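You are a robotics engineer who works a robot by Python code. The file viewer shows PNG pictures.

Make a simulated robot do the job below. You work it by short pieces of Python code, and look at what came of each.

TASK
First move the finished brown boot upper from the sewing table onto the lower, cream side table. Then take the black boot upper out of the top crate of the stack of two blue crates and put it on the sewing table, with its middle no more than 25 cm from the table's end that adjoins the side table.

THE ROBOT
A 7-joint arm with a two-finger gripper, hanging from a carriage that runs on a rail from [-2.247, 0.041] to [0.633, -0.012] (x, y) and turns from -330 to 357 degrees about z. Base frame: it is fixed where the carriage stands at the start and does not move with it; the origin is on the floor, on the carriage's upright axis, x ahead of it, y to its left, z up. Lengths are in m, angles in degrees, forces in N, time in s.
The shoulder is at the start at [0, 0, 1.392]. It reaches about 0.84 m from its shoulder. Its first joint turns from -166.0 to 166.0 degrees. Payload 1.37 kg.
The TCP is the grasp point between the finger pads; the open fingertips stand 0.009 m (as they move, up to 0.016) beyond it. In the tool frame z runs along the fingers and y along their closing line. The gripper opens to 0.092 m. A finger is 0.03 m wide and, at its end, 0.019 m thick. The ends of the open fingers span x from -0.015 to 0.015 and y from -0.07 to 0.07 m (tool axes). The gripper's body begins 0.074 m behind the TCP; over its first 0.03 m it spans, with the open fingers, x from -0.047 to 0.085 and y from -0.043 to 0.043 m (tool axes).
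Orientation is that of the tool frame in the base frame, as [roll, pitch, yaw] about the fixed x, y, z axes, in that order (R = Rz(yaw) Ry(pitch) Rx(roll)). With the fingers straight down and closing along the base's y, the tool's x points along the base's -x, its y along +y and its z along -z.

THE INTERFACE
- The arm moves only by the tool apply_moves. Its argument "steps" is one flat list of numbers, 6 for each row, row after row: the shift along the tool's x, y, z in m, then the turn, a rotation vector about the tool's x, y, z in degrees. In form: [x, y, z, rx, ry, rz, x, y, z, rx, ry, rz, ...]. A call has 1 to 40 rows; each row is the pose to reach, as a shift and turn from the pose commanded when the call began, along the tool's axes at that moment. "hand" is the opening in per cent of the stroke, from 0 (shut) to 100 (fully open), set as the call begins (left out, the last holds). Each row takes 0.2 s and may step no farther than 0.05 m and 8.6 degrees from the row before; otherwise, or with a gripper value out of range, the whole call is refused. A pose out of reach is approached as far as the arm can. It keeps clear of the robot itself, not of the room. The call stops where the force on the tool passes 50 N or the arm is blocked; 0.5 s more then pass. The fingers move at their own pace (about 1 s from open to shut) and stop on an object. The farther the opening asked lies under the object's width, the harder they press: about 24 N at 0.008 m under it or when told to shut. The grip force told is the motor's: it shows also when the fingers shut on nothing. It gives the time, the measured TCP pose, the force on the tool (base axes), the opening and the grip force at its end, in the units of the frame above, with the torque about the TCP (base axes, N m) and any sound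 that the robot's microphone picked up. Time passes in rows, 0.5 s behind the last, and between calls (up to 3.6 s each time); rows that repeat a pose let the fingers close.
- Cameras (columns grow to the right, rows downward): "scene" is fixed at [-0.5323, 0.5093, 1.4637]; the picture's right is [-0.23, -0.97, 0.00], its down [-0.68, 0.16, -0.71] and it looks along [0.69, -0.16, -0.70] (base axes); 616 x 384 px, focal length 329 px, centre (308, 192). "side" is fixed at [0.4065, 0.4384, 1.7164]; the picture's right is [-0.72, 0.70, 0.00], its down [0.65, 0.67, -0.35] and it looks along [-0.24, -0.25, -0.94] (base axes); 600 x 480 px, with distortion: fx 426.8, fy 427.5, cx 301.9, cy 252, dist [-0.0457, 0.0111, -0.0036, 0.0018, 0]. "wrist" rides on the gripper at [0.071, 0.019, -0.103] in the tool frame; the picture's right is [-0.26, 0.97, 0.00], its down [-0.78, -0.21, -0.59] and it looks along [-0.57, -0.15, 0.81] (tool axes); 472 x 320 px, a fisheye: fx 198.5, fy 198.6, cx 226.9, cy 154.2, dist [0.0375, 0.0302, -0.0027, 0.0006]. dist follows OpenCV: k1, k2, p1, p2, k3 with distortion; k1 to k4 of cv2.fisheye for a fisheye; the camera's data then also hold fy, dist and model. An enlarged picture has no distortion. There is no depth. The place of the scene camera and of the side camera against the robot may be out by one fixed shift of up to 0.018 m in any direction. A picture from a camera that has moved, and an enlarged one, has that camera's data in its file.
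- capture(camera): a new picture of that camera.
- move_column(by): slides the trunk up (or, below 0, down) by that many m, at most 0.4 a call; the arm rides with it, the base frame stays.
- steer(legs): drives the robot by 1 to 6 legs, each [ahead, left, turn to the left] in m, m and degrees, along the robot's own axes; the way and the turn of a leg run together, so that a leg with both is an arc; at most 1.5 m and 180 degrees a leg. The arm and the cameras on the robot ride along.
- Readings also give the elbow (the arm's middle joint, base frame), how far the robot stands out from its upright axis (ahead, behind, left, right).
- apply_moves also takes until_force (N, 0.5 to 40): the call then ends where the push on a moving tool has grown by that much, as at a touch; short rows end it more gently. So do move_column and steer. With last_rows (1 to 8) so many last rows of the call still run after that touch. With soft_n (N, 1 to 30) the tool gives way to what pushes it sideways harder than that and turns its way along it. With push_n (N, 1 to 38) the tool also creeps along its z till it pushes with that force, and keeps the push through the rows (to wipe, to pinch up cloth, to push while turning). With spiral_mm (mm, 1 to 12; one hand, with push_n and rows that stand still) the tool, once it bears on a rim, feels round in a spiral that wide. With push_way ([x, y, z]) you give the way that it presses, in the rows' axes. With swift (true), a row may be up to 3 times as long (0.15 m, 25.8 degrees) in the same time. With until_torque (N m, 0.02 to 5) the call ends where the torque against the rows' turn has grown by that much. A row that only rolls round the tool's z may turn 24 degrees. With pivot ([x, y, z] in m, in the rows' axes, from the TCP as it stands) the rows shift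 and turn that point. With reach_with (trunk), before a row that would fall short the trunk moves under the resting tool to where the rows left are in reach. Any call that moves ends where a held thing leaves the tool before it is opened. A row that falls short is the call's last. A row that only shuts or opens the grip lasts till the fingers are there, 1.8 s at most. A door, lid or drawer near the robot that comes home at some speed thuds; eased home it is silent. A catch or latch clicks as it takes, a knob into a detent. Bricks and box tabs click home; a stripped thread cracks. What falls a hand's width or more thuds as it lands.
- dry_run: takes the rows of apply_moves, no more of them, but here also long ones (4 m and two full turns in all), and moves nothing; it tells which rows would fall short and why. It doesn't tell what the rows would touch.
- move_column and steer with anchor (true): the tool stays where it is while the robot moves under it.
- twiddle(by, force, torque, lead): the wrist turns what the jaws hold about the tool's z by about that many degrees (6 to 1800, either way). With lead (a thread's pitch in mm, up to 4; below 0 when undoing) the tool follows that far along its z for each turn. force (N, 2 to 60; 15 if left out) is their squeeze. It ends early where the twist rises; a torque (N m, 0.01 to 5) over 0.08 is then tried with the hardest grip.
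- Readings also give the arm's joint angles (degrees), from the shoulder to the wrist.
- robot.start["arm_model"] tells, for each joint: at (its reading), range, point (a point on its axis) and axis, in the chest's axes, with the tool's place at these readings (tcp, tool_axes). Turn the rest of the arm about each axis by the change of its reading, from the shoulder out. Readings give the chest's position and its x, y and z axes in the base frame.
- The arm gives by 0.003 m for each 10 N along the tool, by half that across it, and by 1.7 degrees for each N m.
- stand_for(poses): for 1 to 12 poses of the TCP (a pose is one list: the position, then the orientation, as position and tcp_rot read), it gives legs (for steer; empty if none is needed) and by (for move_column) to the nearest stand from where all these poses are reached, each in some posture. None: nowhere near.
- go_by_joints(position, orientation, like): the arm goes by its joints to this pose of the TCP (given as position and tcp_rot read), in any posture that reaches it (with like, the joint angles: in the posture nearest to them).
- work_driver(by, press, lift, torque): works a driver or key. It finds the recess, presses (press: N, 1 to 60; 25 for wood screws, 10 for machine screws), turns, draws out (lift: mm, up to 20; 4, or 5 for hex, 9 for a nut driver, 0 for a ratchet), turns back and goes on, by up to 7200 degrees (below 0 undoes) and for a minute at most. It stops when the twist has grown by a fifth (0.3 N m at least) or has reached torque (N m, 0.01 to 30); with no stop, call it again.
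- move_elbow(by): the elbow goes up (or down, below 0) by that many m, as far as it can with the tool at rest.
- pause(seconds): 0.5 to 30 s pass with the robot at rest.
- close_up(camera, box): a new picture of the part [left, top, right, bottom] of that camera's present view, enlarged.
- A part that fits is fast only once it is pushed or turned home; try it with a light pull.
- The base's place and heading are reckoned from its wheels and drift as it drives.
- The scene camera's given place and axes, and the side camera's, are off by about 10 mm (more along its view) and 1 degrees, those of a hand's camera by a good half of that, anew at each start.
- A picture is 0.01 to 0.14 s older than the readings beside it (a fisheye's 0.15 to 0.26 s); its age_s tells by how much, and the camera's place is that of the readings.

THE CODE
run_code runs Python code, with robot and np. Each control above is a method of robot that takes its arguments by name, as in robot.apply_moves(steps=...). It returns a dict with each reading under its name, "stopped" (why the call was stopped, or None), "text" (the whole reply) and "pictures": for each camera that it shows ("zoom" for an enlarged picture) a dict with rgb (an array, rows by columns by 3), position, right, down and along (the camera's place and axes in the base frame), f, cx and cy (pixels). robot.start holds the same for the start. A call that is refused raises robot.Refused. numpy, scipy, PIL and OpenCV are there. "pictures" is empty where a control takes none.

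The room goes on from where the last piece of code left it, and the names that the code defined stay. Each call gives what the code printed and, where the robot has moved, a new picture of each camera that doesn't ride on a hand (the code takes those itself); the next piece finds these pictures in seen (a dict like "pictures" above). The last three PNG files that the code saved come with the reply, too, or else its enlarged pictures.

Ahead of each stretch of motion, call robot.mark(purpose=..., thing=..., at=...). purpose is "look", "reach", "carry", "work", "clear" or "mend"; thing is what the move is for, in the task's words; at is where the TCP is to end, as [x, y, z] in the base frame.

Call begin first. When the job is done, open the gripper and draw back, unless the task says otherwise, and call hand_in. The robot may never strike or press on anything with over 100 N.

Request:
begin()

```text
The code runs in /workdir/runs/start0.
t: 0.0
position: [0.2507, 0.265, 1.023]
tcp_rot: [179.9, 0.0, -180.0]
wrist_force: [-0.3, -0.3, 0.6]
moment: [-0.03, -0.02, 0.01]
width: 0.0916
grip_force: 0.2
joint angles: [-56.0, -19.0, 62.1, 71.9, 0.0, -115.1, 56.0]
elbow: [0.0443, 0.0677, 1.1554]
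trunk travel left (down, up): [-0.431, 0.229]
robot x, y, heading: [-0.0015, -0.001, 0.0]
stands out: [0.33, 0.107, 0.349, 0.126]
chest position: [-0.0002, -0.001, 1.3921]
chest axes: [[1.0, 0.0, 0.0], [0.0, 1.0, 0.0], [0.0, 0.0, 1.0]]
at 0 s; pictures: scene, side
```

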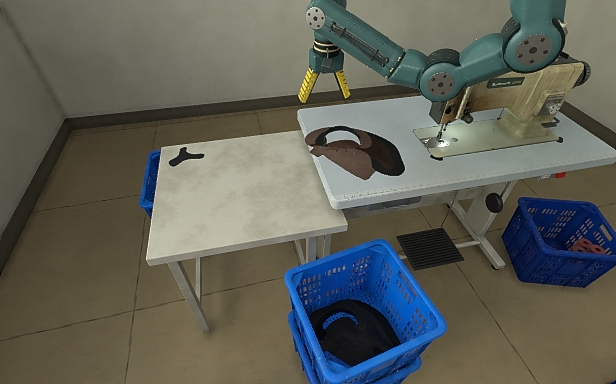

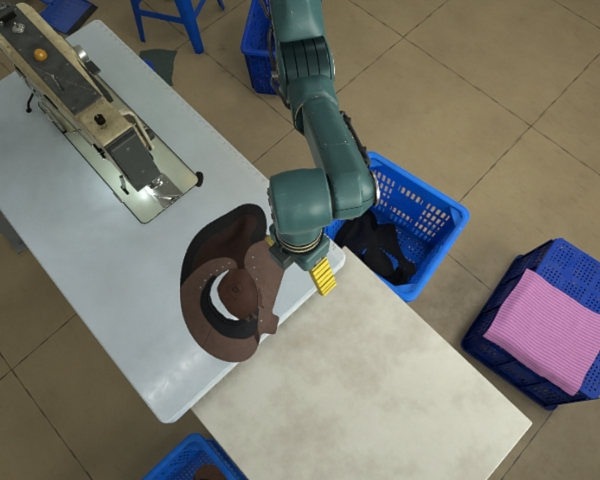

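```python
import json
print({k:(v if k!='pictures' else list(v)) for k,v in robot.start.items()})
for c,p in robot.start['pictures'].items():
    print(c,{k:v for k,v in p.items() if k!='rgb'})
a=robot.close_up(camera='scene',box=[290,100,420,200])
b=robot.close_up(camera='side',box=[160,190,340,380])
w=robot.capture(camera='wrist')
from PIL import Image
for n,r in (('a',a),('b',b),('w',w)):
    for c,p in r['pictures'].items():
        print(n,c,p['rgb'].shape,{k:v for k,v in p.items() if k!='rgb'})
        Image.fromarray(p['rgb']).save(n+'.png')
```

```text
{'stopped': None, 'text': 't: 0.0\nposition: [0.2507, 0.265, 1.023]\ntcp_rot: [179.9, 0.0, -180.0]\nwrist_force: [-0.3, -0.3, 0.6]\nmoment: [-0.03, -0.02, 0.01]\nwidth: 0.0916\ngrip_force: 0.2\njoint angles: [-56.0, -19.0, 62.1, 71.9, 0.0, -115.1, 56.0]\nelbow: [0.0443, 0.0677, 1.1554]\ntrunk travel left (down, up): [-0.431, 0.229]\nrobot x, y, heading: [-0.0015, -0.001, 0.0]\nstands out: [0.33, 0.107, 0.349, 0.126]\nchest position: [-0.0002, -0.001, 1.3921]\nchest axes: [[1.0, 0.0, 0.0], [0.0, 1.0, 0.0], [0.0, 0.0, 1.0]]', 't': 0.0, 'position': [0.2507, 0.265, 1.023], 'tcp_rot': [179.9, 0.0, -180.0], 'wrist_force': [-0.3, -0.3, 0.6], 'moment': [-0.03, -0.02, 0.01], 'width': 0.0916, 'grip_force': 0.2, 'joint angles': [-56.0, -19.0, 62.1, 71.9, 0.0, -115.1, 56.0], 'elbow': [0.0443, 0.0677, 1.1554], 'trunk travel left (down, up)': [-0.431, 0.229], 'robot x, y, heading': [-0.0015, -0.001, 0.0], 'stands out': [0.33, 0.107, 0.349, 0.126], 'chest position': [-0.0002, -0.001, 1.3921], 'chest axes': [[1.0, 0.0, 0.0], [0.0, 1.0, 0.0], [0.0, 0.0, 1.0]], 'pictures': ['scene', 'wrist', 'side'], 'arm_model': {'at': [-56.0, -18.96, 62.11, 71.93, 0.0, -115.08, 56.0], 'range': [[-164.0, 164.0], [-66.0, 124.0], [-26.0, 95.0], [2.0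, 147.0], [-164.0, 164.0], [-115.0, 115.0], [-172.0, 172.0]], 'point': [[0.0, 0.0, 0.0983], [0.0, 0.0, 0.0], [-0.0283, -0.042, -0.1474], [0.0456, 0.0676, -0.2371], [0.1011, 0.1499, -0.2294], [0.2515, 0.2648, -0.1454], [0.2515, 0.2648, -0.2154]], 'axis': [[0.0, 0.0, -1.0], [0.829, -0.5592, 0.0], [0.829, -0.5592, 0.0], [0.829, -0.5592, 0.0], [0.5065, 0.7509, 0.4239], [0.829, -0.5592, 0.0], [0.0, -0.0001, -1.0]], 'slides': [False, False, False, False, False, False, False], 'tcp': [0.2515, 0.2648, -0.3684], 'tool_axes': [[-1.0, 0.0001, 0.0], [0.0001, 1.0, -0.0001], [0.0, -0.0001, -1.0]]}}
scene {'position': array([-0.5323,  0.5093,  1.4637]), 'right': array([-0.2259, -0.9741,  0.    ]), 'down': array([-0.6845,  0.1588, -0.7115]), 'along': array([ 0.6931, -0.1608, -0.7027]), 'f': 329.1, 'cx': 308.0, 'cy': 192.0, 'age_s': 0.1}
wrist {'position': array([0.1784, 0.2846, 1.1269]), 'right': array([ 2.631e-01,  9.648e-01, -3.000e-04]), 'down': array([ 0.7802, -0.2127,  0.5883]), 'along': array([ 0.5675, -0.155 , -0.8086]), 'f': 198.5, 'cx': 226.9, 'cy': 154.2, 'fy': 198.6, 'dist': array([ 0.0375,  0.0302, -0.0027,  0.0006]), 'model': 'fisheye', 'age_s': 0.183}
side {'position': array([0.4065, 0.4384, 1.7164]), 'right': array([-0.7159,  0.6982,  0.    ]), 'down': array([ 0.6544,  0.671 , -0.3487]), 'along': array([-0.2434, -0.2496, -0.9372]), 'f': 426.8, 'cx': 301.9, 'cy': 252.0, 'fy': 427.5, 'dist': array([-0.0457,  0.0111, -0.0036,  0.0018,  0.    ]), 'model': 'radial', 'age_s': 0.061}
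a zoom (384, 616, 3) {'position': array([-0.5323,  0.5093,  1.4637]), 'right': array([-0.2259, -0.9741,  0.    ]), 'down': array([-0.6845,  0.1588, -0.7115]), 'along': array([ 0.6931, -0.1608, -0.7027]), 'f': 1263.8, 'cx': 127.5, 'cy': 353.3, 'age_s': 0.1}
b zoom (479, 600, 3) {'position': array([0.4065, 0.4384, 1.7164]), 'right': array([-0.7159,  0.6982,  0.    ]), 'down': array([ 0.6544,  0.671 , -0.3487]), 'along': array([-0.2434, -0.2496, -0.9372]), 'f': 1065.4, 'cx': 431.7, 'cy': 154.8, 'age_s': 0.061}
w wrist (320, 472, 3) {'position': array([0.1784, 0.2846, 1.1269]), 'right': array([ 2.631e-01,  9.648e-01, -3.000e-04]), 'down': array([ 0.7802, -0.2127,  0.5883]), 'along': array([ 0.5675, -0.155 , -0.8086]), 'f': 198.5, 'cx': 226.9, 'cy': 154.2, 'fy': 198.6, 'dist': array([ 0.0375,  0.0302, -0.0027,  0.0006]), 'model': 'fisheye', 'age_s': 0.183}
at 0 s; pictures: a.png, b.png, w.png
```

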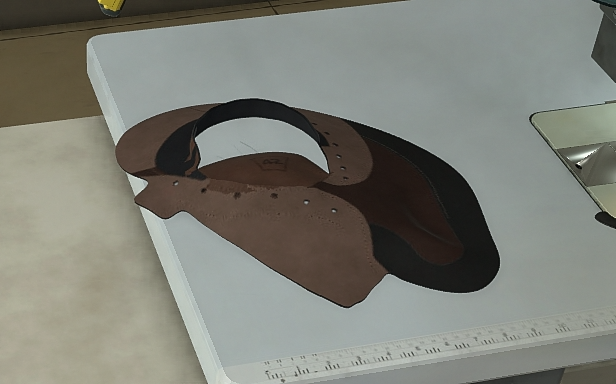

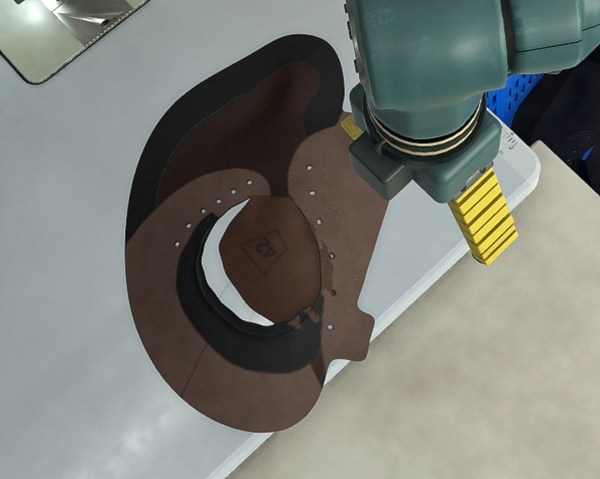

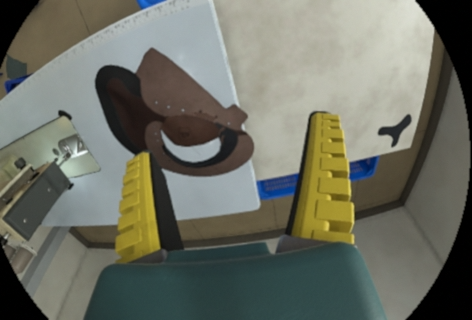

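```python
import cv2
from scipy.spatial.transform import Rotation as Rot
def axes(p):
    return np.array([p['right'],p['down'],p['along']]).T
def ray(p,u,v):
    fy=p.get('fy',p['f'])
    K=np.array([[p['f'],0,p['cx']],[0,fy,p['cy']],[0,0,1.]])
    pt=np.array([[[u,v]]],float)
    if p.get('model')=='fisheye':
        x=cv2.fisheye.undistortPoints(pt,K,np.array(p['dist'],float).reshape(4,1))[0,0]
    elif 'dist' in p:
        x=cv2.undistortPoints(pt,K,np.array(p['dist'],float))[0,0]
    else:
        x=np.array([(u-p['cx'])/p['f'],(v-p['cy'])/fy])
    d=axes(p)@np.array([x[0],x[1],1.]); return np.array(p['position']),d/np.linalg.norm(d)
def proj(p,X):
    X=np.atleast_2d(np.array(X,float)); c=(X-p['position'])@axes(p)
    fy=p.get('fy',p['f'])
    K=np.array([[p['f'],0,p['cx']],[0,fy,p['cy']],[0,0,1.]])
    if p.get('model')=='fisheye':
        return cv2.fisheye.projectPoints(c[None],np.zeros(3),np.zeros(3),K,np.array(p['dist'],float).reshape(4,1))[0][0]
    return cv2.projectPoints(c,np.zeros(3),np.zeros(3),K,np.array(p.get('dist',np.zeros(5)),float))[0][:,0]
def onz(p,u,v,z):
    o,d=ray(p,u,v); return o+d*(z-o[2])/d[2]
def tri(*obs):
    A=np.zeros((3,3));b=np.zeros(3);R=[]
    for p,u,v in obs:
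        o,d=ray(p,u,v);M=np.eye(3)-np.outer(d,d);A+=M;b+=M@o;R.append((o,M))
    X=np.linalg.solve(A,b)
    return X.round(4),[round(float(np.linalg.norm(M@(X-o))),4) for o,M in R]
def zoom(cam,box,name=None,scale=1):
    p=robot.close_up(camera=cam,box=box)['pictures']['zoom']
    if name: save(p,name,scale)
    return p
def save(p,name,scale=1):
    im=Image.fromarray(p['rgb'])
    if scale!=1: im=im.resize((int(im.width*scale),int(im.height*scale)),Image.LANCZOS)
    im.save(name+'.png')
S0=robot.start['pictures']['scene'];D0=robot.start['pictures']['side'];W0=w['pictures']['wrist']
A=a['pictures']['zoom'];B=b['pictures']['zoom']
np.set_printoptions(precision=4,suppress=True)
print('holes')
for ua,ub in [((176,184),(330,327)),((335,210),(309,168)),((306,202),(312,193)),((274,196),(319,222)),((345,178),(250,182)),((343,168),(234,190)),((339,155),(219,199)),((333,144),(203,211))]:
    print(tri((A,*ua),(B,*ub)))
print('table corners')
print('sew far',tri((S0,298,110),(D0,164,422),(W0,259,210)))
print('sew near',tri((S0,332,203),(D0,344,258)))
print('cream near-left',tri((S0,146,260),(D0,531,422)))
print('cream near-right',tri((S0,348,224),(D0,346,247)))
print('plate',tri((S0,413,130),(D0,143,223),(W0,101,175)))
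C1=zoom('scene',[275,230,455,384],'c1',1.5)
C2=zoom('side',[320,140,480,310],'c2',1.5)
WZ=zoom('wrist',[85,35,275,195],'wz',2)
```

```text
holes
(array([0.3424, 0.2524, 0.7804]), [0.0096, 0.0096])
(array([0.2589, 0.134 , 0.7951]), [0.01, 0.01])
(array([0.2733, 0.1548, 0.7965]), [0.0105, 0.0105])
(array([0.287 , 0.1794, 0.7966]), [0.0102, 0.0102])
(array([0.3062, 0.1061, 0.7904]), [0.0111, 0.0111])
(array([0.3217, 0.1018, 0.7897]), [0.0115, 0.0115])
(array([0.3373, 0.1002, 0.7927]), [0.0116, 0.0116])
(array([0.3551, 0.0991, 0.7925]), [0.012, 0.012])
table corners
sew far (array([0.636 , 0.2634, 0.7673]), [0.0188, 0.0082, 0.013])
sew near (array([0.1   , 0.2776, 0.7623]), [0.0125, 0.0125])
cream near-left (array([0.0604, 0.8215, 0.7032]), [0.0022, 0.0022])
cream near-right (array([0.0559, 0.244 , 0.7063]), [0.0062, 0.0062])
plate (array([ 0.3916, -0.1202,  0.777 ]), [0.018, 0.013, 0.009])
at 0 s; pictures: c1.png, c2.png, wz.png
```

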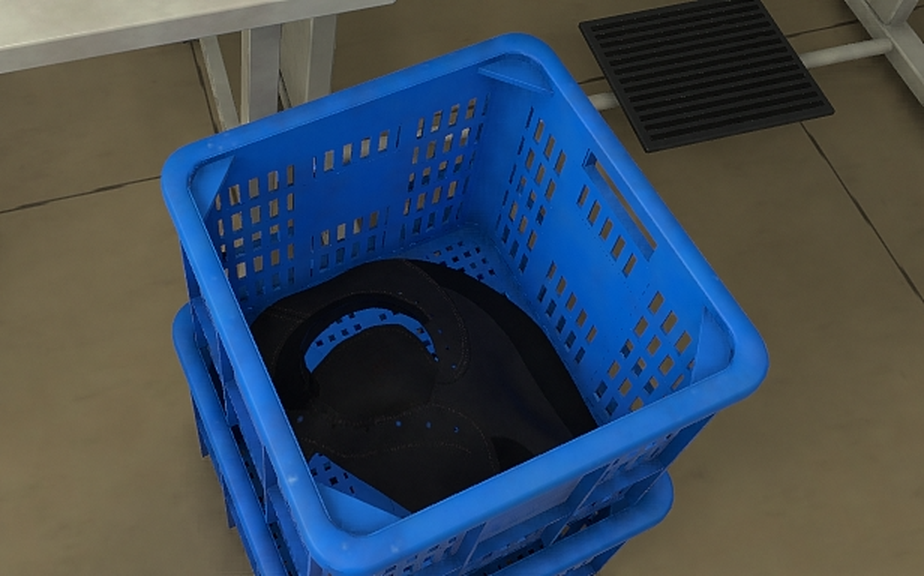

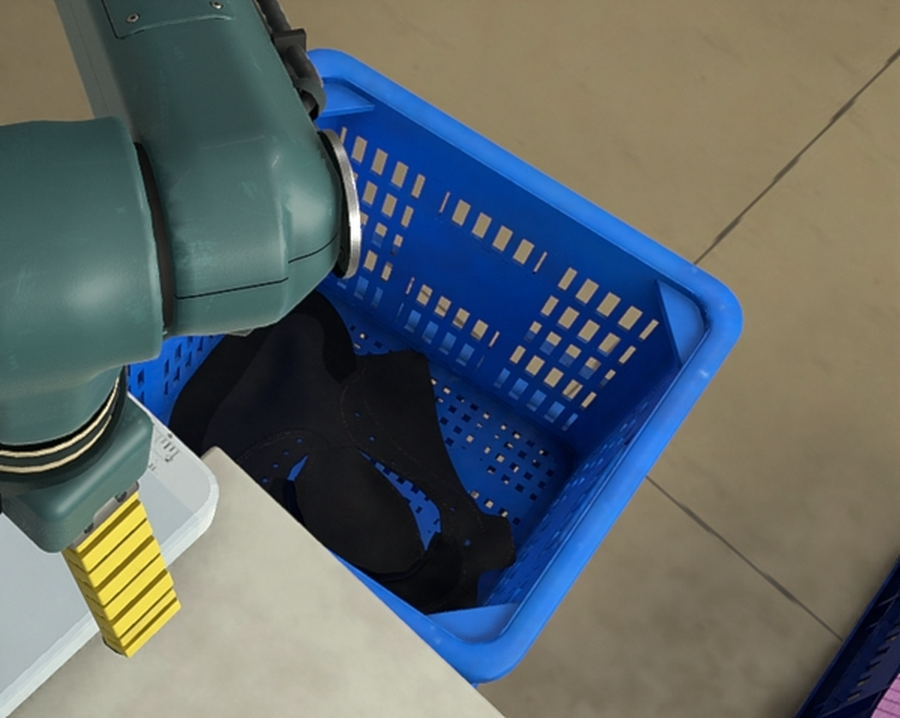

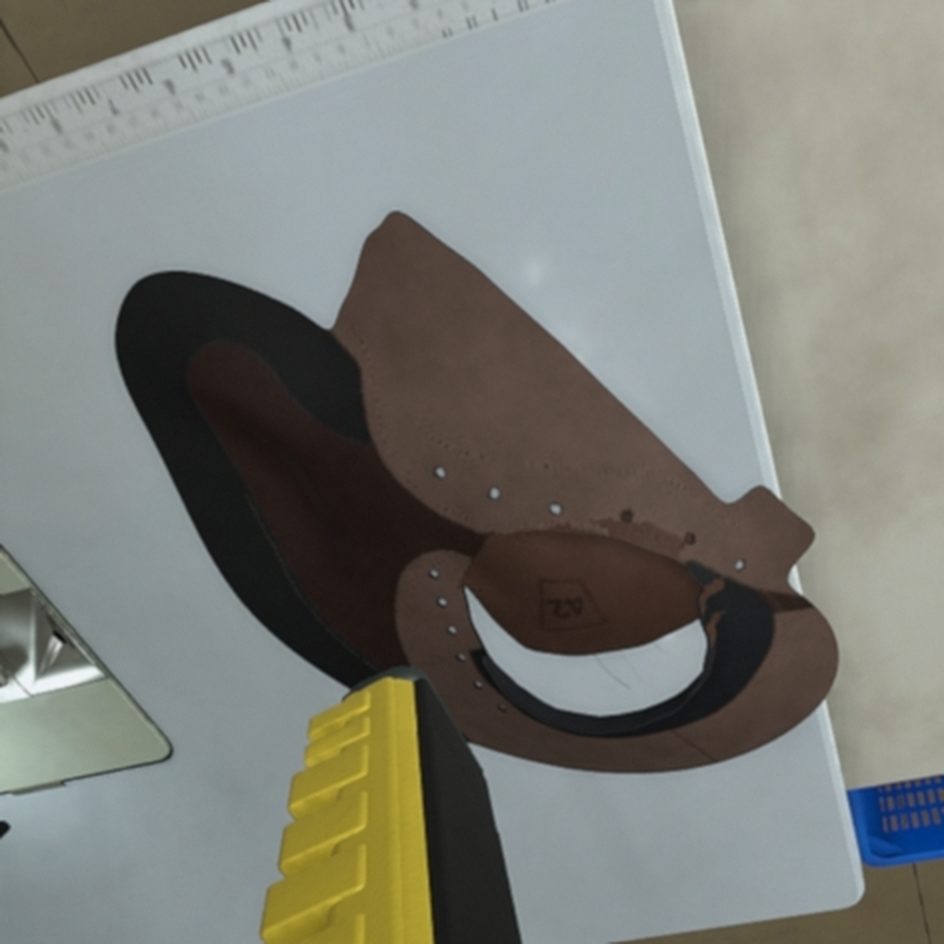

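```python
def gam(p,name,g=0.55,scale=1.5):
    im=(255*(p['rgb']/255.)**g).astype(np.uint8)
    im=Image.fromarray(im); im=im.resize((int(im.width*scale),int(im.height*scale)),Image.LANCZOS); im.save(name+'.png')
A2=zoom('scene',[296,112,398,176]);gam(A2,'a2',0.6,2)
B2=zoom('side',[175,250,295,366]);gam(B2,'b2',0.6,2)
W2=zoom('wrist',[140,90,262,190]);gam(W2,'w2',0.6,2)
print(A2['rgb'].shape,B2['rgb'].shape,W2['rgb'].shape,WZ['rgb'].shape)
```

```text
(384, 616, 3) (479, 600, 3) (472, 472, 3) (472, 472, 3)
at 0 s; pictures: a2.png, b2.png, w2.png
```

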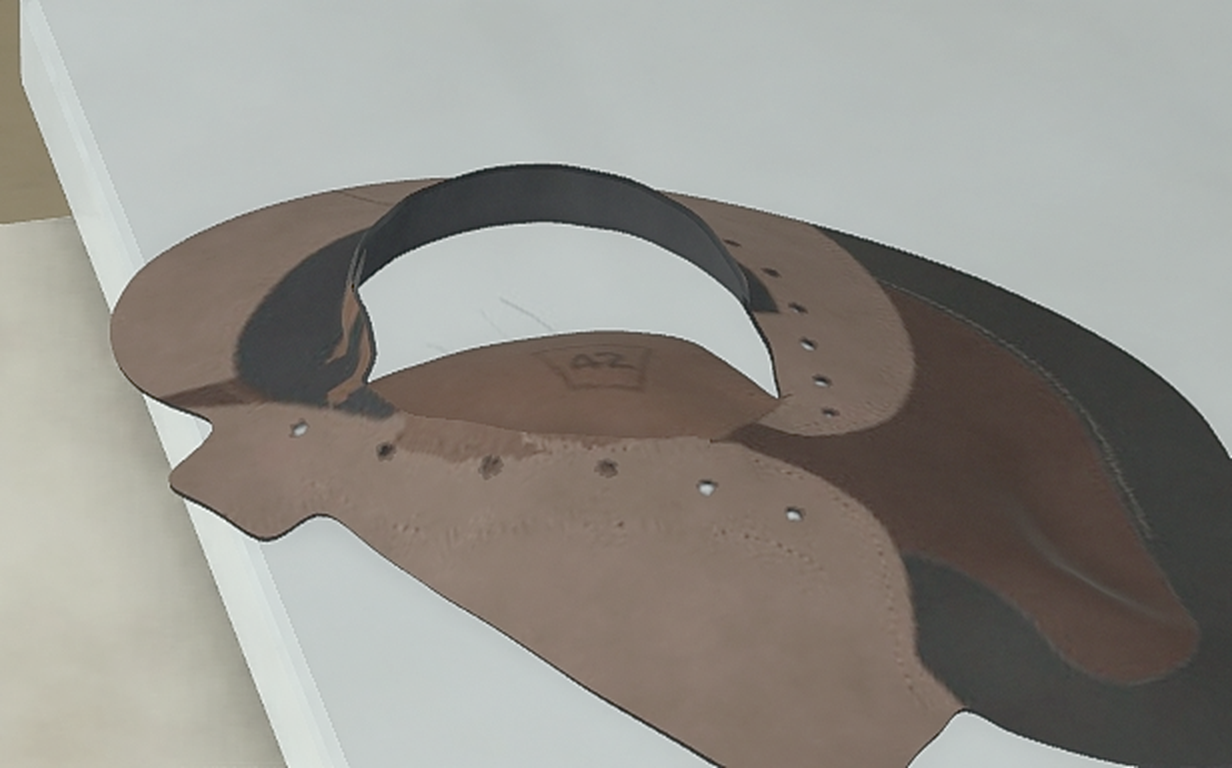

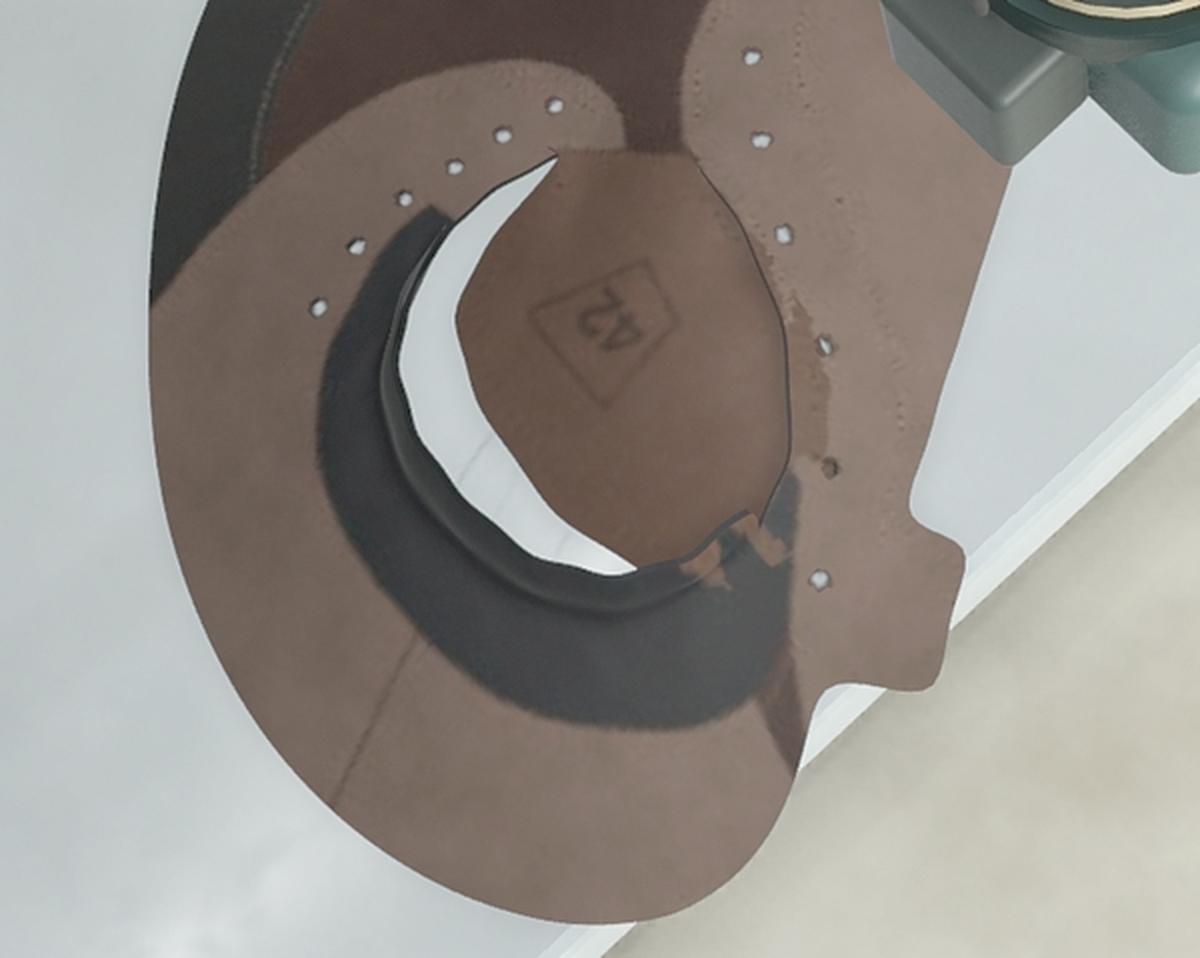

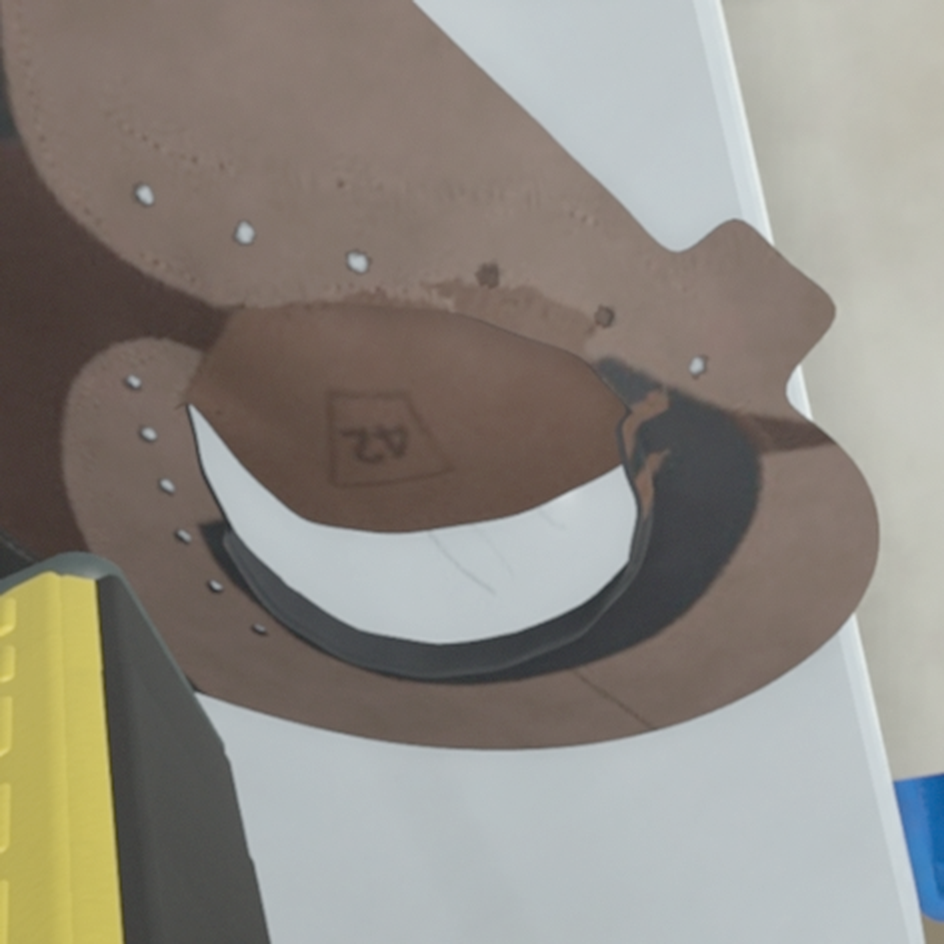

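```python
FA=zoom('scene',[275,55,377,119],'fa',2)
FB=zoom('side',[255,225,355,305],'fb',2)
save(W0,'w0',3)
```

```text
at 0 s; pictures: fa.png, fb.png, w0.png
```

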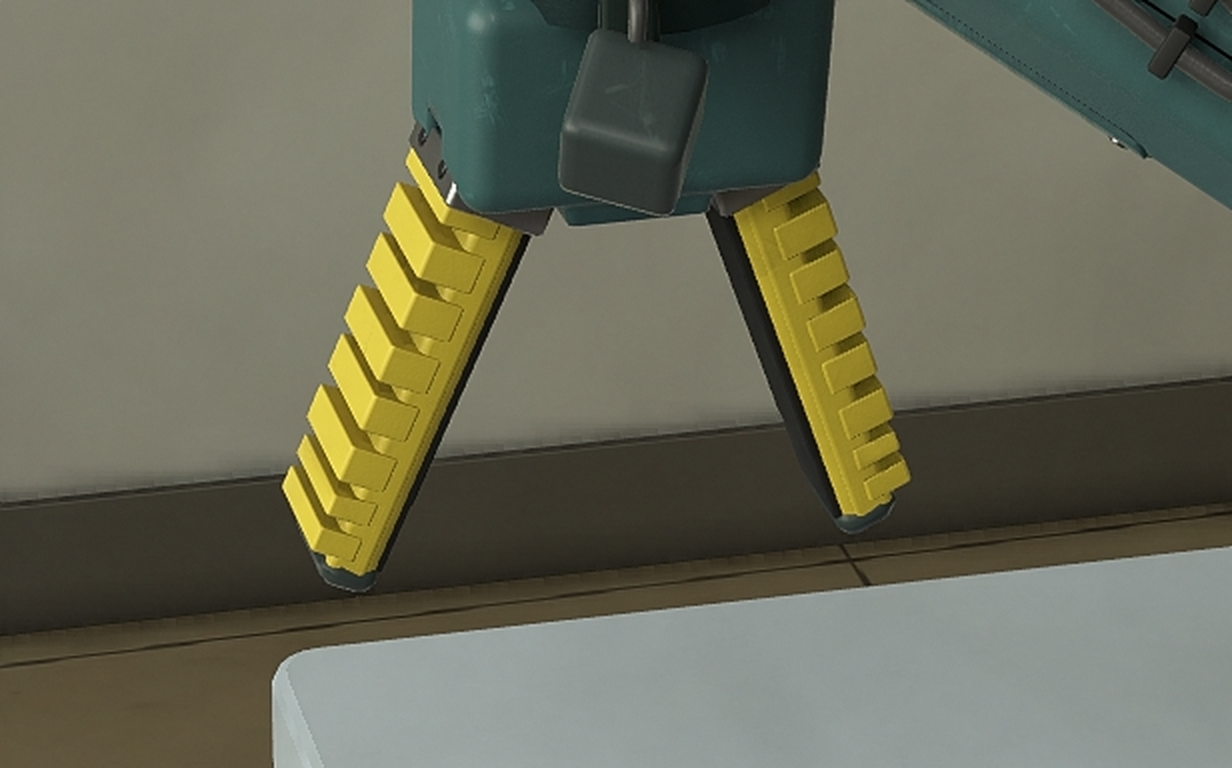

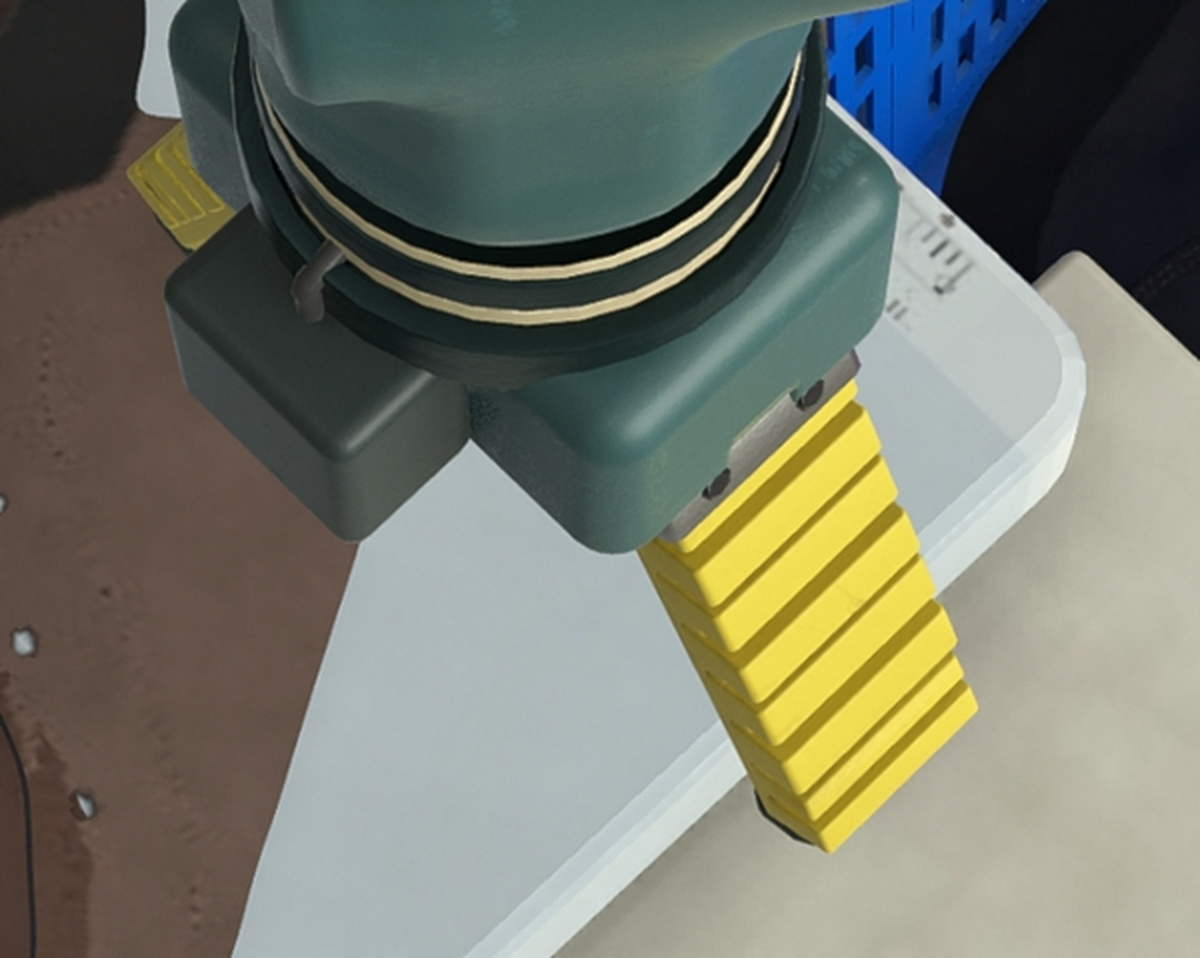

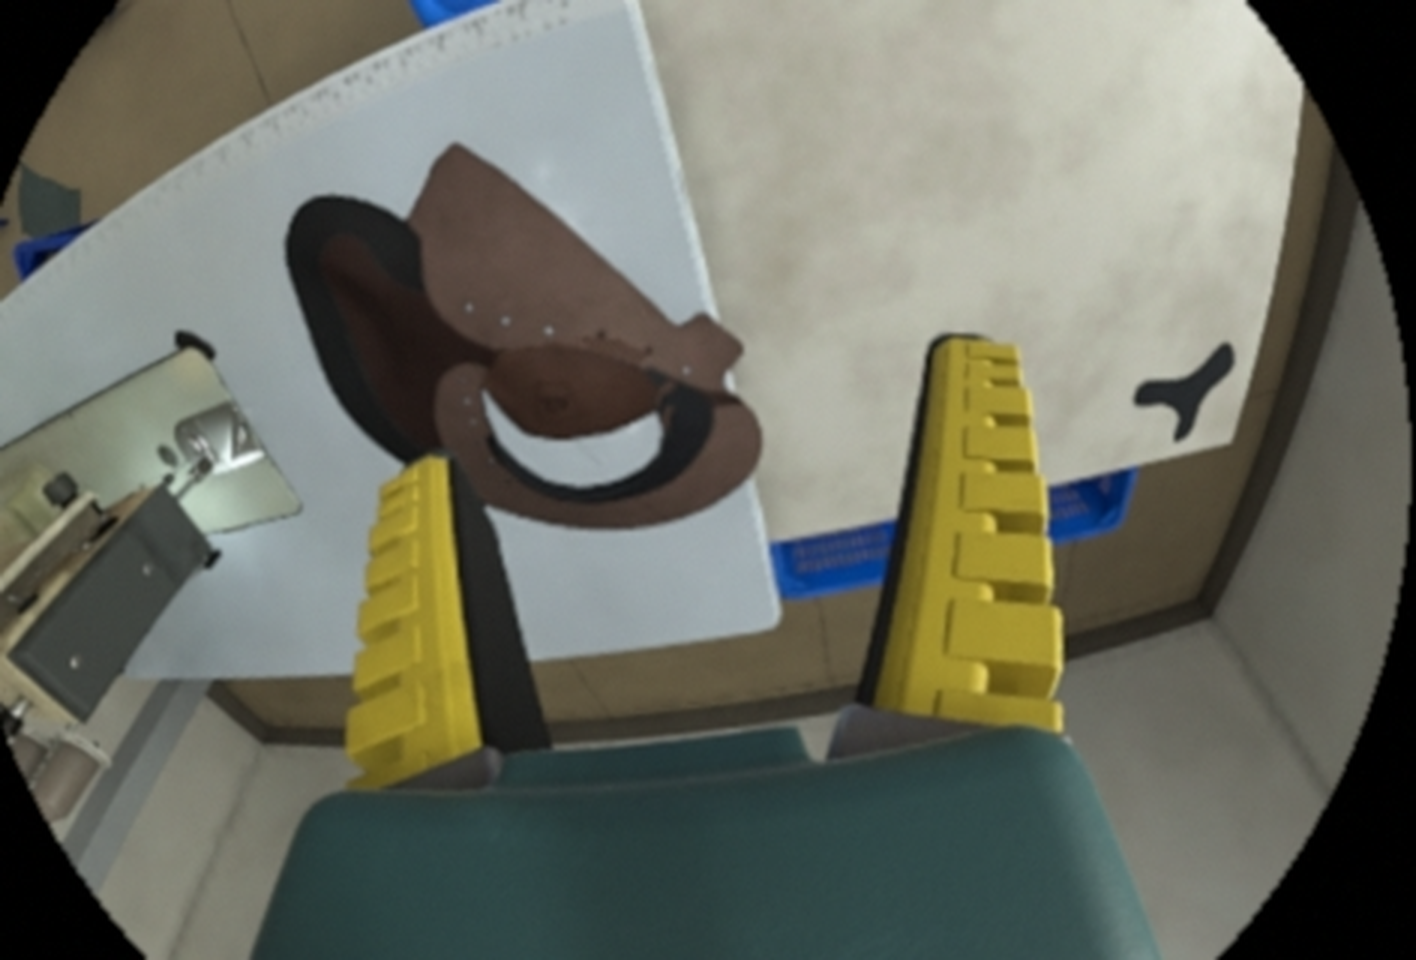

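```python
from scipy.optimize import least_squares
def nrm(p,u,v,s=1):
    u=(u+.5)/s-.5;v=(v+.5)/s-.5
    o,d=ray(p,u,v); return o,d
pts={}
def add(name,*obs):
    pts.setdefault(name,[]).extend([(c,)+nrm(p,u,v,s)+(sig,axes(p)) for c,p,u,v,s,sig in obs])
hol=[((794,514),(751,57),(145,195)),((707,487),(761,140),(245,233)),((607,467),(784,234),(358,262)),((490,466),(825,345),(487,274)),((386,451),(829,467),(604,316)),((299,429),(820,580),(697,365)),
((829,412),(555,105),(133,381)),((821,380),(503,135),(149,434)),((808,344),(455,167),(167,486)),((797,307),(405,199),(183,536)),((770,273),(357,246),(215,586)),((731,243),(319,307),(259,629)),
((779,398),(556,156),(189,405)),((340,191),(334,806),(654,727)),((535,351),(604,406),(453,468)),((652,347),(527,309),(332,485)),((642,389),(647,260),(332,393)),((568,385),(680,320),(408,395))]
for i,(pa,pb,pw) in enumerate(hol):
    add('h%d'%i,('scene',A2,*pa,2,.0007),('side',B2,*pb,2,.0007),('wrist',W2,*pw,2,.002))
add('cnl',('scene',S0,146,260,1,.004),('side',D0,532,422,1,.003))
add('cnr',('scene',S0,348,224,1,.004),('side',FB,1076,250,2,.002))
add('cfl',('scene',S0,161,147,1,.004),('wrist',W0,1232,441,3,.006))
add('sfar',('scene',FA,285,655,2,.003),('side',D0,163,421,1,.004),('wrist',WZ,857,903,2,.006))
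add('plate',('scene',A,530,116,1,.002),('side',B,36,84,1,.002),('wrist',WZ,171,757,2,.004))
add('tip',('scene',A,349,307,1,.002),('wrist',WZ,396,211,2,.003))
fing=[((-1,1),'scene',FA,319,552,2),((1,1),'scene',FA,282,486,2),((-1,-1),'scene',FA,910,481,2),
((1,1),'side',FB,830,853,2),((-1,1),'side',FB,977,709,2),((-1,-1),'side',FB,128,172,2),((-1,1),'wrist',W0,1018,346,3),((-1,-1),'wrist',W0,380,487,3)]
fing=[(sg,c)+nrm(p,u,v,s)+(axes(p),) for sg,c,p,u,v,s in fing]
cams=['scene','side','wrist']
def corr(x,c,o,d,Ax):
    i=cams.index(c);t=x[6*i:6*i+3];r=x[6*i+3:6*i+6]
    return o+Ax@t,Rot.from_rotvec(Ax@r).apply(d)
def tri0(obs):
    M=[np.eye(3)-np.outer(d,d) for o,d in obs]
    return np.linalg.solve(sum(M),sum(m@o for m,(o,d) in zip(M,obs)))
print(axes(W2)-axes(W0))
def bundle(extra=None):
    names=list(pts)
    def res(x):
        r=[]
        for i,c in enumerate(cams):
            r+=list(x[6*i:6*i+3]/(np.array([.009,.009,.012]) if i<2 else .004))+list(x[6*i+3:6*i+6]/np.radians(.7 if i<2 else .4))
        hx,hy,hz=x[18:21]
        r+=[(hx-.015)/.001,(hy-.07)/.002,(hz-.0)/.006]
        for sg,c,o,d,Ax in fing:
            X=np.array([.2507+sg[0]*hx,.265+sg[1]*hy,1.023+hz]);o,d=corr(x,c,o,d,Ax);e=X-o
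            r+=list((e/np.linalg.norm(e)-d)/(.001 if c!='wrist' else .01))
        for j,n in enumerate(names):
            X=x[21+3*j:24+3*j]
            for c,o,d,sig,Ax in pts[n]:
                o,d=corr(x,c,o,d,Ax);e=X-o
                r+=list((e/np.linalg.norm(e)-d)/sig)
        P={n:x[21+3*j:24+3*j] for j,n in enumerate(names)}
        r+=[(P['cnl'][2]-P['cnr'][2])/.002,(P['cnl'][2]-P['cfl'][2])/.002]
        if extra: r+=extra(P)
        return np.array(r)
    x0=np.concatenate([np.zeros(18),[.015,.07,0]]+[tri0([(o,d) for c,o,d,s,Ax in pts[n]]) for n in names])
    s=least_squares(res,x0,loss='soft_l1',x_scale=.01)
    print('cost',s.cost,len(s.fun));x=s.x
    for i,c in enumerate(cams):print(c,x[6*i:6*i+3],np.degrees(x[6*i+3:6*i+6]))
    print(x[18:21])
    return x,{n:x[21+3*j:24+3*j] for j,n in enumerate(names)}
XC,P=bundle()
for n in P:print(n,P[n])
def fix(p,c):
    i=cams.index(c);Ax=axes(p);q=dict(p)
    q['position']=np.array(p['position'])+Ax@XC[6*i:6*i+3]
    N=Rot.from_rotvec(Ax@XC[6*i+3:6*i+6]).as_matrix()@Ax
    q['right'],q['down'],q['along']=N.T
    return q
```

```text
[[0. 0. 0.]
 [0. 0. 0.]
 [0. 0. 0.]]
cost 53.31062307971673 251
scene [-0.0042  0.0048 -0.0061] [0.3369 1.1298 0.5009]
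side [-0.0014  0.001   0.0167] [-0.4361 -0.3006  0.9373]
wrist [-0.0016  0.0001  0.0002] [ 0.5945 -0.1973 -0.1374]
[0.0143 0.0704 0.0035]
h0 [0.2631 0.1214 0.7866]
h1 [0.2779 0.1419 0.7887]
h2 [0.2919 0.1665 0.7898]
h3 [0.3049 0.1961 0.7859]
h4 [0.3266 0.2199 0.7795]
h5 [0.349  0.2394 0.7746]
h6 [0.3104 0.0918 0.7824]
h7 [0.3264 0.0879 0.7818]
h8 [0.3421 0.0861 0.7836]
h9 [0.3579 0.0838 0.7854]
h10 [0.3761 0.0851 0.7858]
h11 [0.3946 0.0906 0.7852]
h12 [0.3203 0.1033 0.7827]
h13 [0.4803 0.1893 0.7641]
h14 [0.3582 0.1655 0.783 ]
h15 [0.3549 0.1299 0.7811]
h16 [0.3234 0.1457 0.7909]
h17 [0.3286 0.1655 0.7923]
cnl [0.0766 0.8165 0.689 ]
cnr [0.0638 0.2317 0.6891]
cfl [0.61   0.8111 0.6892]
sfar [0.6385 0.2494 0.7623]
plate [ 0.3875 -0.1351  0.7646]
tip [0.166  0.1439 0.7629]
at 0 s; pictures: none, as the robot has not moved
```

```python
from scipy.interpolate import splprep,splev
def curve(pp,n=300):
    t,_=splprep(np.array(pp,float).T,s=0,k=2);return np.array(splev(np.linspace(0,1,n),t)).T
def match(p1,c1,s1,p2,c2,s2,zr=(0,2)):
    cc=curve(c2);R2=[nrm(p2,u,v,s2) for u,v in cc];out=[]
    for u,v in c1:
        o,d=nrm(p1,u,v,s1)
        e=np.array([np.dot(o2-o,np.cross(d,d2)) for o2,d2 in R2])
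        for k in np.where(e[:-1]*e[1:]<0)[0]:
            X=tri0([(o,d),R2[k]])
            if zr[0]<X[2]<zr[1]: out.append(X);print((u,v),cc[k].round(),X)
    return np.array(out)
fA2,fB2,fW2=fix(A2,'scene'),fix(B2,'side'),fix(W2,'wrist')
topA=[(348,290),(360,245),(380,220),(410,195),(450,177),(500,167),(545,164),(600,171),(650,187),(700,218),(730,255),(748,295)]
topB=[(445,222),(410,275),(392,330),(383,385),(388,440),(410,495),(450,545),(500,583),(560,607),(620,612),(670,595)]
T=match(fB2,topB,2,fA2,topA,2,(.75,.86));print(proj(fW2,T)*2)
botA=[(362,285),(400,255),(460,230),(540,222),(620,231),(690,262),(745,305)]
botB=[(450,225),(415,290),(400,360),(420,440),(470,505),(540,557),(610,575)]
Bt=match(fB2,botB,2,fA2,botA,2,(.74,.86));print(proj(fW2,Bt)*2)
print('black/brown border')
bb=match(fB2,[(345,310),(320,420),(340,530),(415,630),(500,697),(600,725),(700,722)],2,fW2,[(200,527),(240,590),(300,645),(380,678),(460,683),(575,668),(660,625),(730,555),(760,470)],2,(.74,.86))
print('tongue edge')
tg=match(fB2,[(490,240),(457,320),(480,410),(520,470),(570,530),(630,568)],2,fA2,[(370,381),(440,357),(530,336),(620,331),(700,343),(778,398)],2,(.74,.86))
def top(p,z,xr,yr,res=.001,g=.7,grid=.05):
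    xs=np.arange(xr[1],xr[0],-res);ys=np.arange(yr[1],yr[0],-res)
    X,Y=np.meshgrid(xs,ys,indexing='ij');Pp=np.stack([X,Y,np.full_like(X,z)],-1).reshape(-1,3)
    uv=proj(p,Pp).reshape(X.shape+(2,)).astype(np.float32)
    im=cv2.remap((255*(p['rgb']/255.)**g).astype(np.uint8),uv[...,0],uv[...,1],cv2.INTER_CUBIC)
    for x in np.arange(np.ceil(xr[0]/grid)*grid,xr[1],grid):
        r=int(round((xr[1]-x)/res));cv2.line(im,(0,r),(im.shape[1],r),(0,200,0),1);cv2.putText(im,'%.2f'%x,(2,r-2),0,.4,(255,0,0),1)
    for y in np.arange(np.ceil(yr[0]/grid)*grid,yr[1],grid):
        c=int(round((yr[1]-y)/res));cv2.line(im,(c,0),(c,im.shape[0]),(0,200,0),1);cv2.putText(im,'%.2f'%y,(c+2,12),0,.4,(255,0,0),1)
    return im
Image.fromarray(top(fix(D0,'side'),.762,(0,.7),(-.4,.5),grid=.1)).save('t1.png')
Image.fromarray(top(fix(S0,'scene'),.689,(0,.7),(.1,.9),grid=.1)).save('t2.png')
Image.fromarray(top(fix(B,'side'),.79,(.12,.52),(-.05,.32),res=.0005)).save('t3.png')
```

```text
(410, 275) [705. 223.] [0.3721 0.1103 0.8101]
(392, 330) [661. 192.] [0.3854 0.1196 0.8135]
(383, 385) [618. 175.] [0.3968 0.1292 0.8136]
(388, 440) [570. 166.] [0.4055 0.1411 0.8133]
(410, 495) [517. 165.] [0.4109 0.1559 0.8123]
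(450, 545) [461. 174.] [0.4123 0.1729 0.811 ]
(500, 583) [413. 193.] [0.4097 0.1885 0.8083]
(560, 607) [372. 228.] [0.4029 0.2028 0.8026]
(620, 612) [349. 277.] [0.3927 0.2125 0.7937]
[[268.1115 605.9778]
 [315.9908 643.5738]
 [363.8547 667.5152]
 [414.8484 681.3473]
 [470.9682 683.1315]
 [529.255  671.7242]
 [579.6489 647.5363]
 [621.5954 606.5829]
 [645.6298 552.4247]]
(415, 290) [705. 272.] [0.3733 0.1078 0.7917]
(400, 360) [647. 240.] [0.389  0.1208 0.7948]
(420, 440) [570. 223.] [0.3995 0.1418 0.7971]
(470, 505) [494. 224.] [0.4017 0.1651 0.7991]
(540, 557) [423. 243.] [0.3978 0.1883 0.7986]
(610, 575) [380. 269.] [0.3881 0.2046 0.7984]
[[277.297  573.229 ]
 [338.7494 612.3405]
 [418.2507 630.2003]
 [495.5467 623.4442]
 [568.2196 595.0278]
 [613.3879 554.8738]]
black/brown border
(345, 310) [272. 624.] [0.3902 0.098  0.7905]
(320, 420) [361. 673.] [0.4147 0.1161 0.7902]
(340, 530) [459. 683.] [0.4305 0.1409 0.7843]
(415, 630) [567. 670.] [0.4339 0.1753 0.785 ]
(500, 697) [650. 632.] [0.4298 0.2031 0.7799]
(600, 725) [715. 576.] [0.4161 0.2269 0.7778]
(700, 722) [754. 500.] [0.397  0.2437 0.7716]
tongue edge
(490, 240) [732. 358.] [0.3488 0.1066 0.7773]
(457, 320) [678. 337.] [0.37   0.1154 0.7718]
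(480, 410) [592. 331.] [0.3823 0.1382 0.7693]
(520, 470) [524. 337.] [0.3856 0.1583 0.7682]
(570, 530) [457. 352.] [0.3869 0.1793 0.7651]
(630, 568) [399. 370.] [0.3824 0.1987 0.7649]
at 0 s; pictures: t1.png, t2.png, t3.png
```

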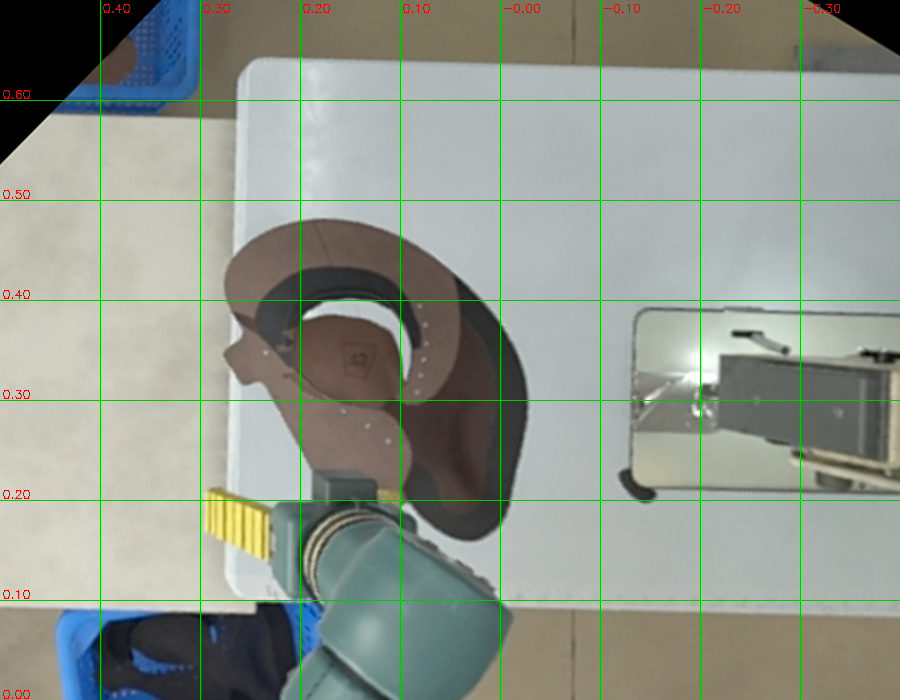

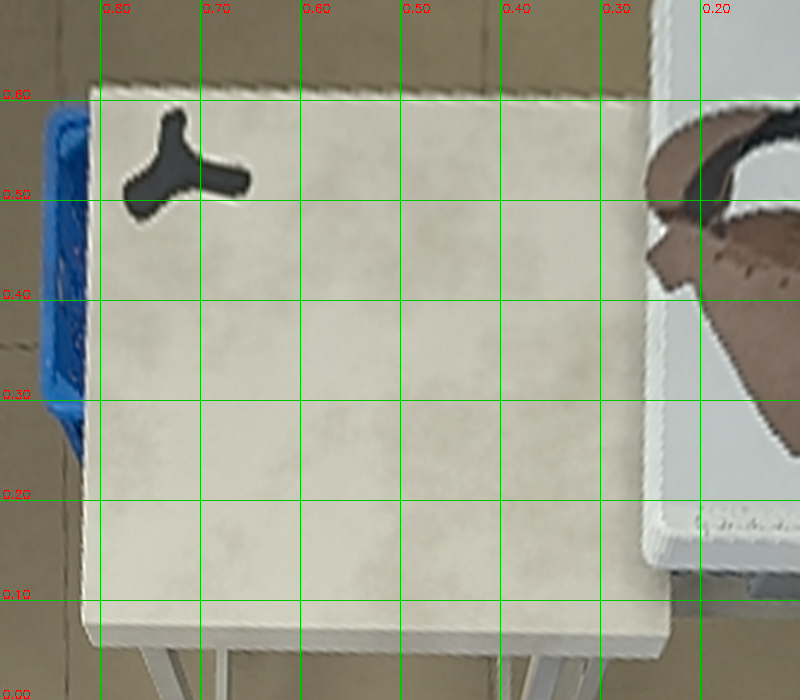

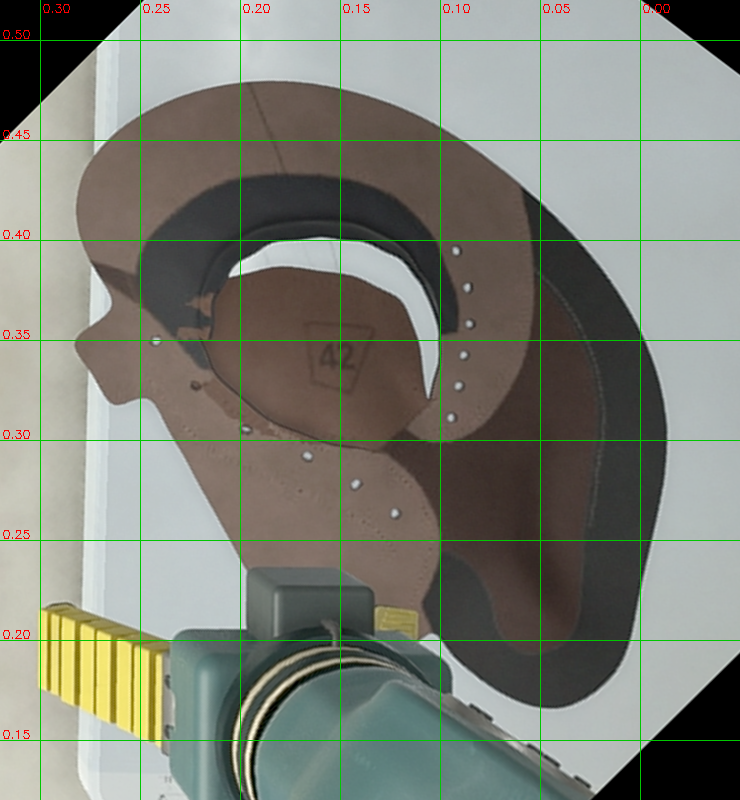

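```python
from scipy.spatial.transform import Slerp
last=robot.start
def RM(e): return Rot.from_euler('xyz',e,degrees=True)
def rows_to(way,rot=None,step=.04,ang=7.5,nmin=3,ease=True):
    p0=np.array(last['position']);R0=RM(last['tcp_rot']);R1=R0 if rot is None else (rot if isinstance(rot,Rot) else RM(rot))
    W=np.array([p0]+[np.array(w,float) for w in way])
    for _ in range(4):
        if len(W)>2:
            N=[W[0]]
            for i in range(len(W)-1):
                if i>0:N.append(.75*W[i]+.25*W[i+1])
                if i<len(W)-2:N.append(.25*W[i]+.75*W[i+1])
            W=np.array(N+[W[-1]])
    L=np.r_[0,np.cumsum(np.linalg.norm(np.diff(W,axis=0),axis=1))]
    rv=(R0.inv()*R1).as_rotvec(degrees=True)
    n=nmin
    while True:
        v=np.minimum(1,np.minimum(np.arange(1,n+1),np.arange(n,0,-1))/3.) if ease else np.ones(n)
        s=np.cumsum(v)/v.sum();m=v.max()/v.sum()
        if m*L[-1]<=step and m*np.linalg.norm(rv)<=ang:break
        n+=1
    out=[]
    for k in s:
        p=np.array([np.interp(k*L[-1],L,W[:,j]) for j in range(3)])
        out+=list(R0.inv().apply(p-p0))+list(rv*k)
    return [float(x) for x in out]
def show(r):
    global last
    last=r;print(r['text'],'\nstopped:',r['stopped']);return r
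def go(way,rot=None,step=.04,ang=7.5,nmin=3,ease=True,**kw):
    return show(robot.apply_moves(steps=rows_to(way,rot,step,ang,nmin,ease),**kw))
pre=[.408,.168,.875]
d=robot.dry_run(steps=rows_to([[.40,.173,.95],pre],[180,0,-88]));print(d['text'])
print(robot.stand_for(poses=[[.408,.168,.80,180,0,-88],[.408,.168,1.0,180,0,-88],[.41,.55,.95,180,0,-88],[.41,.55,.73,180,0,-88]])['text'])
```

```text
every row is in reach
legs: None
by: None
at 0 s; pictures: scene, side
```

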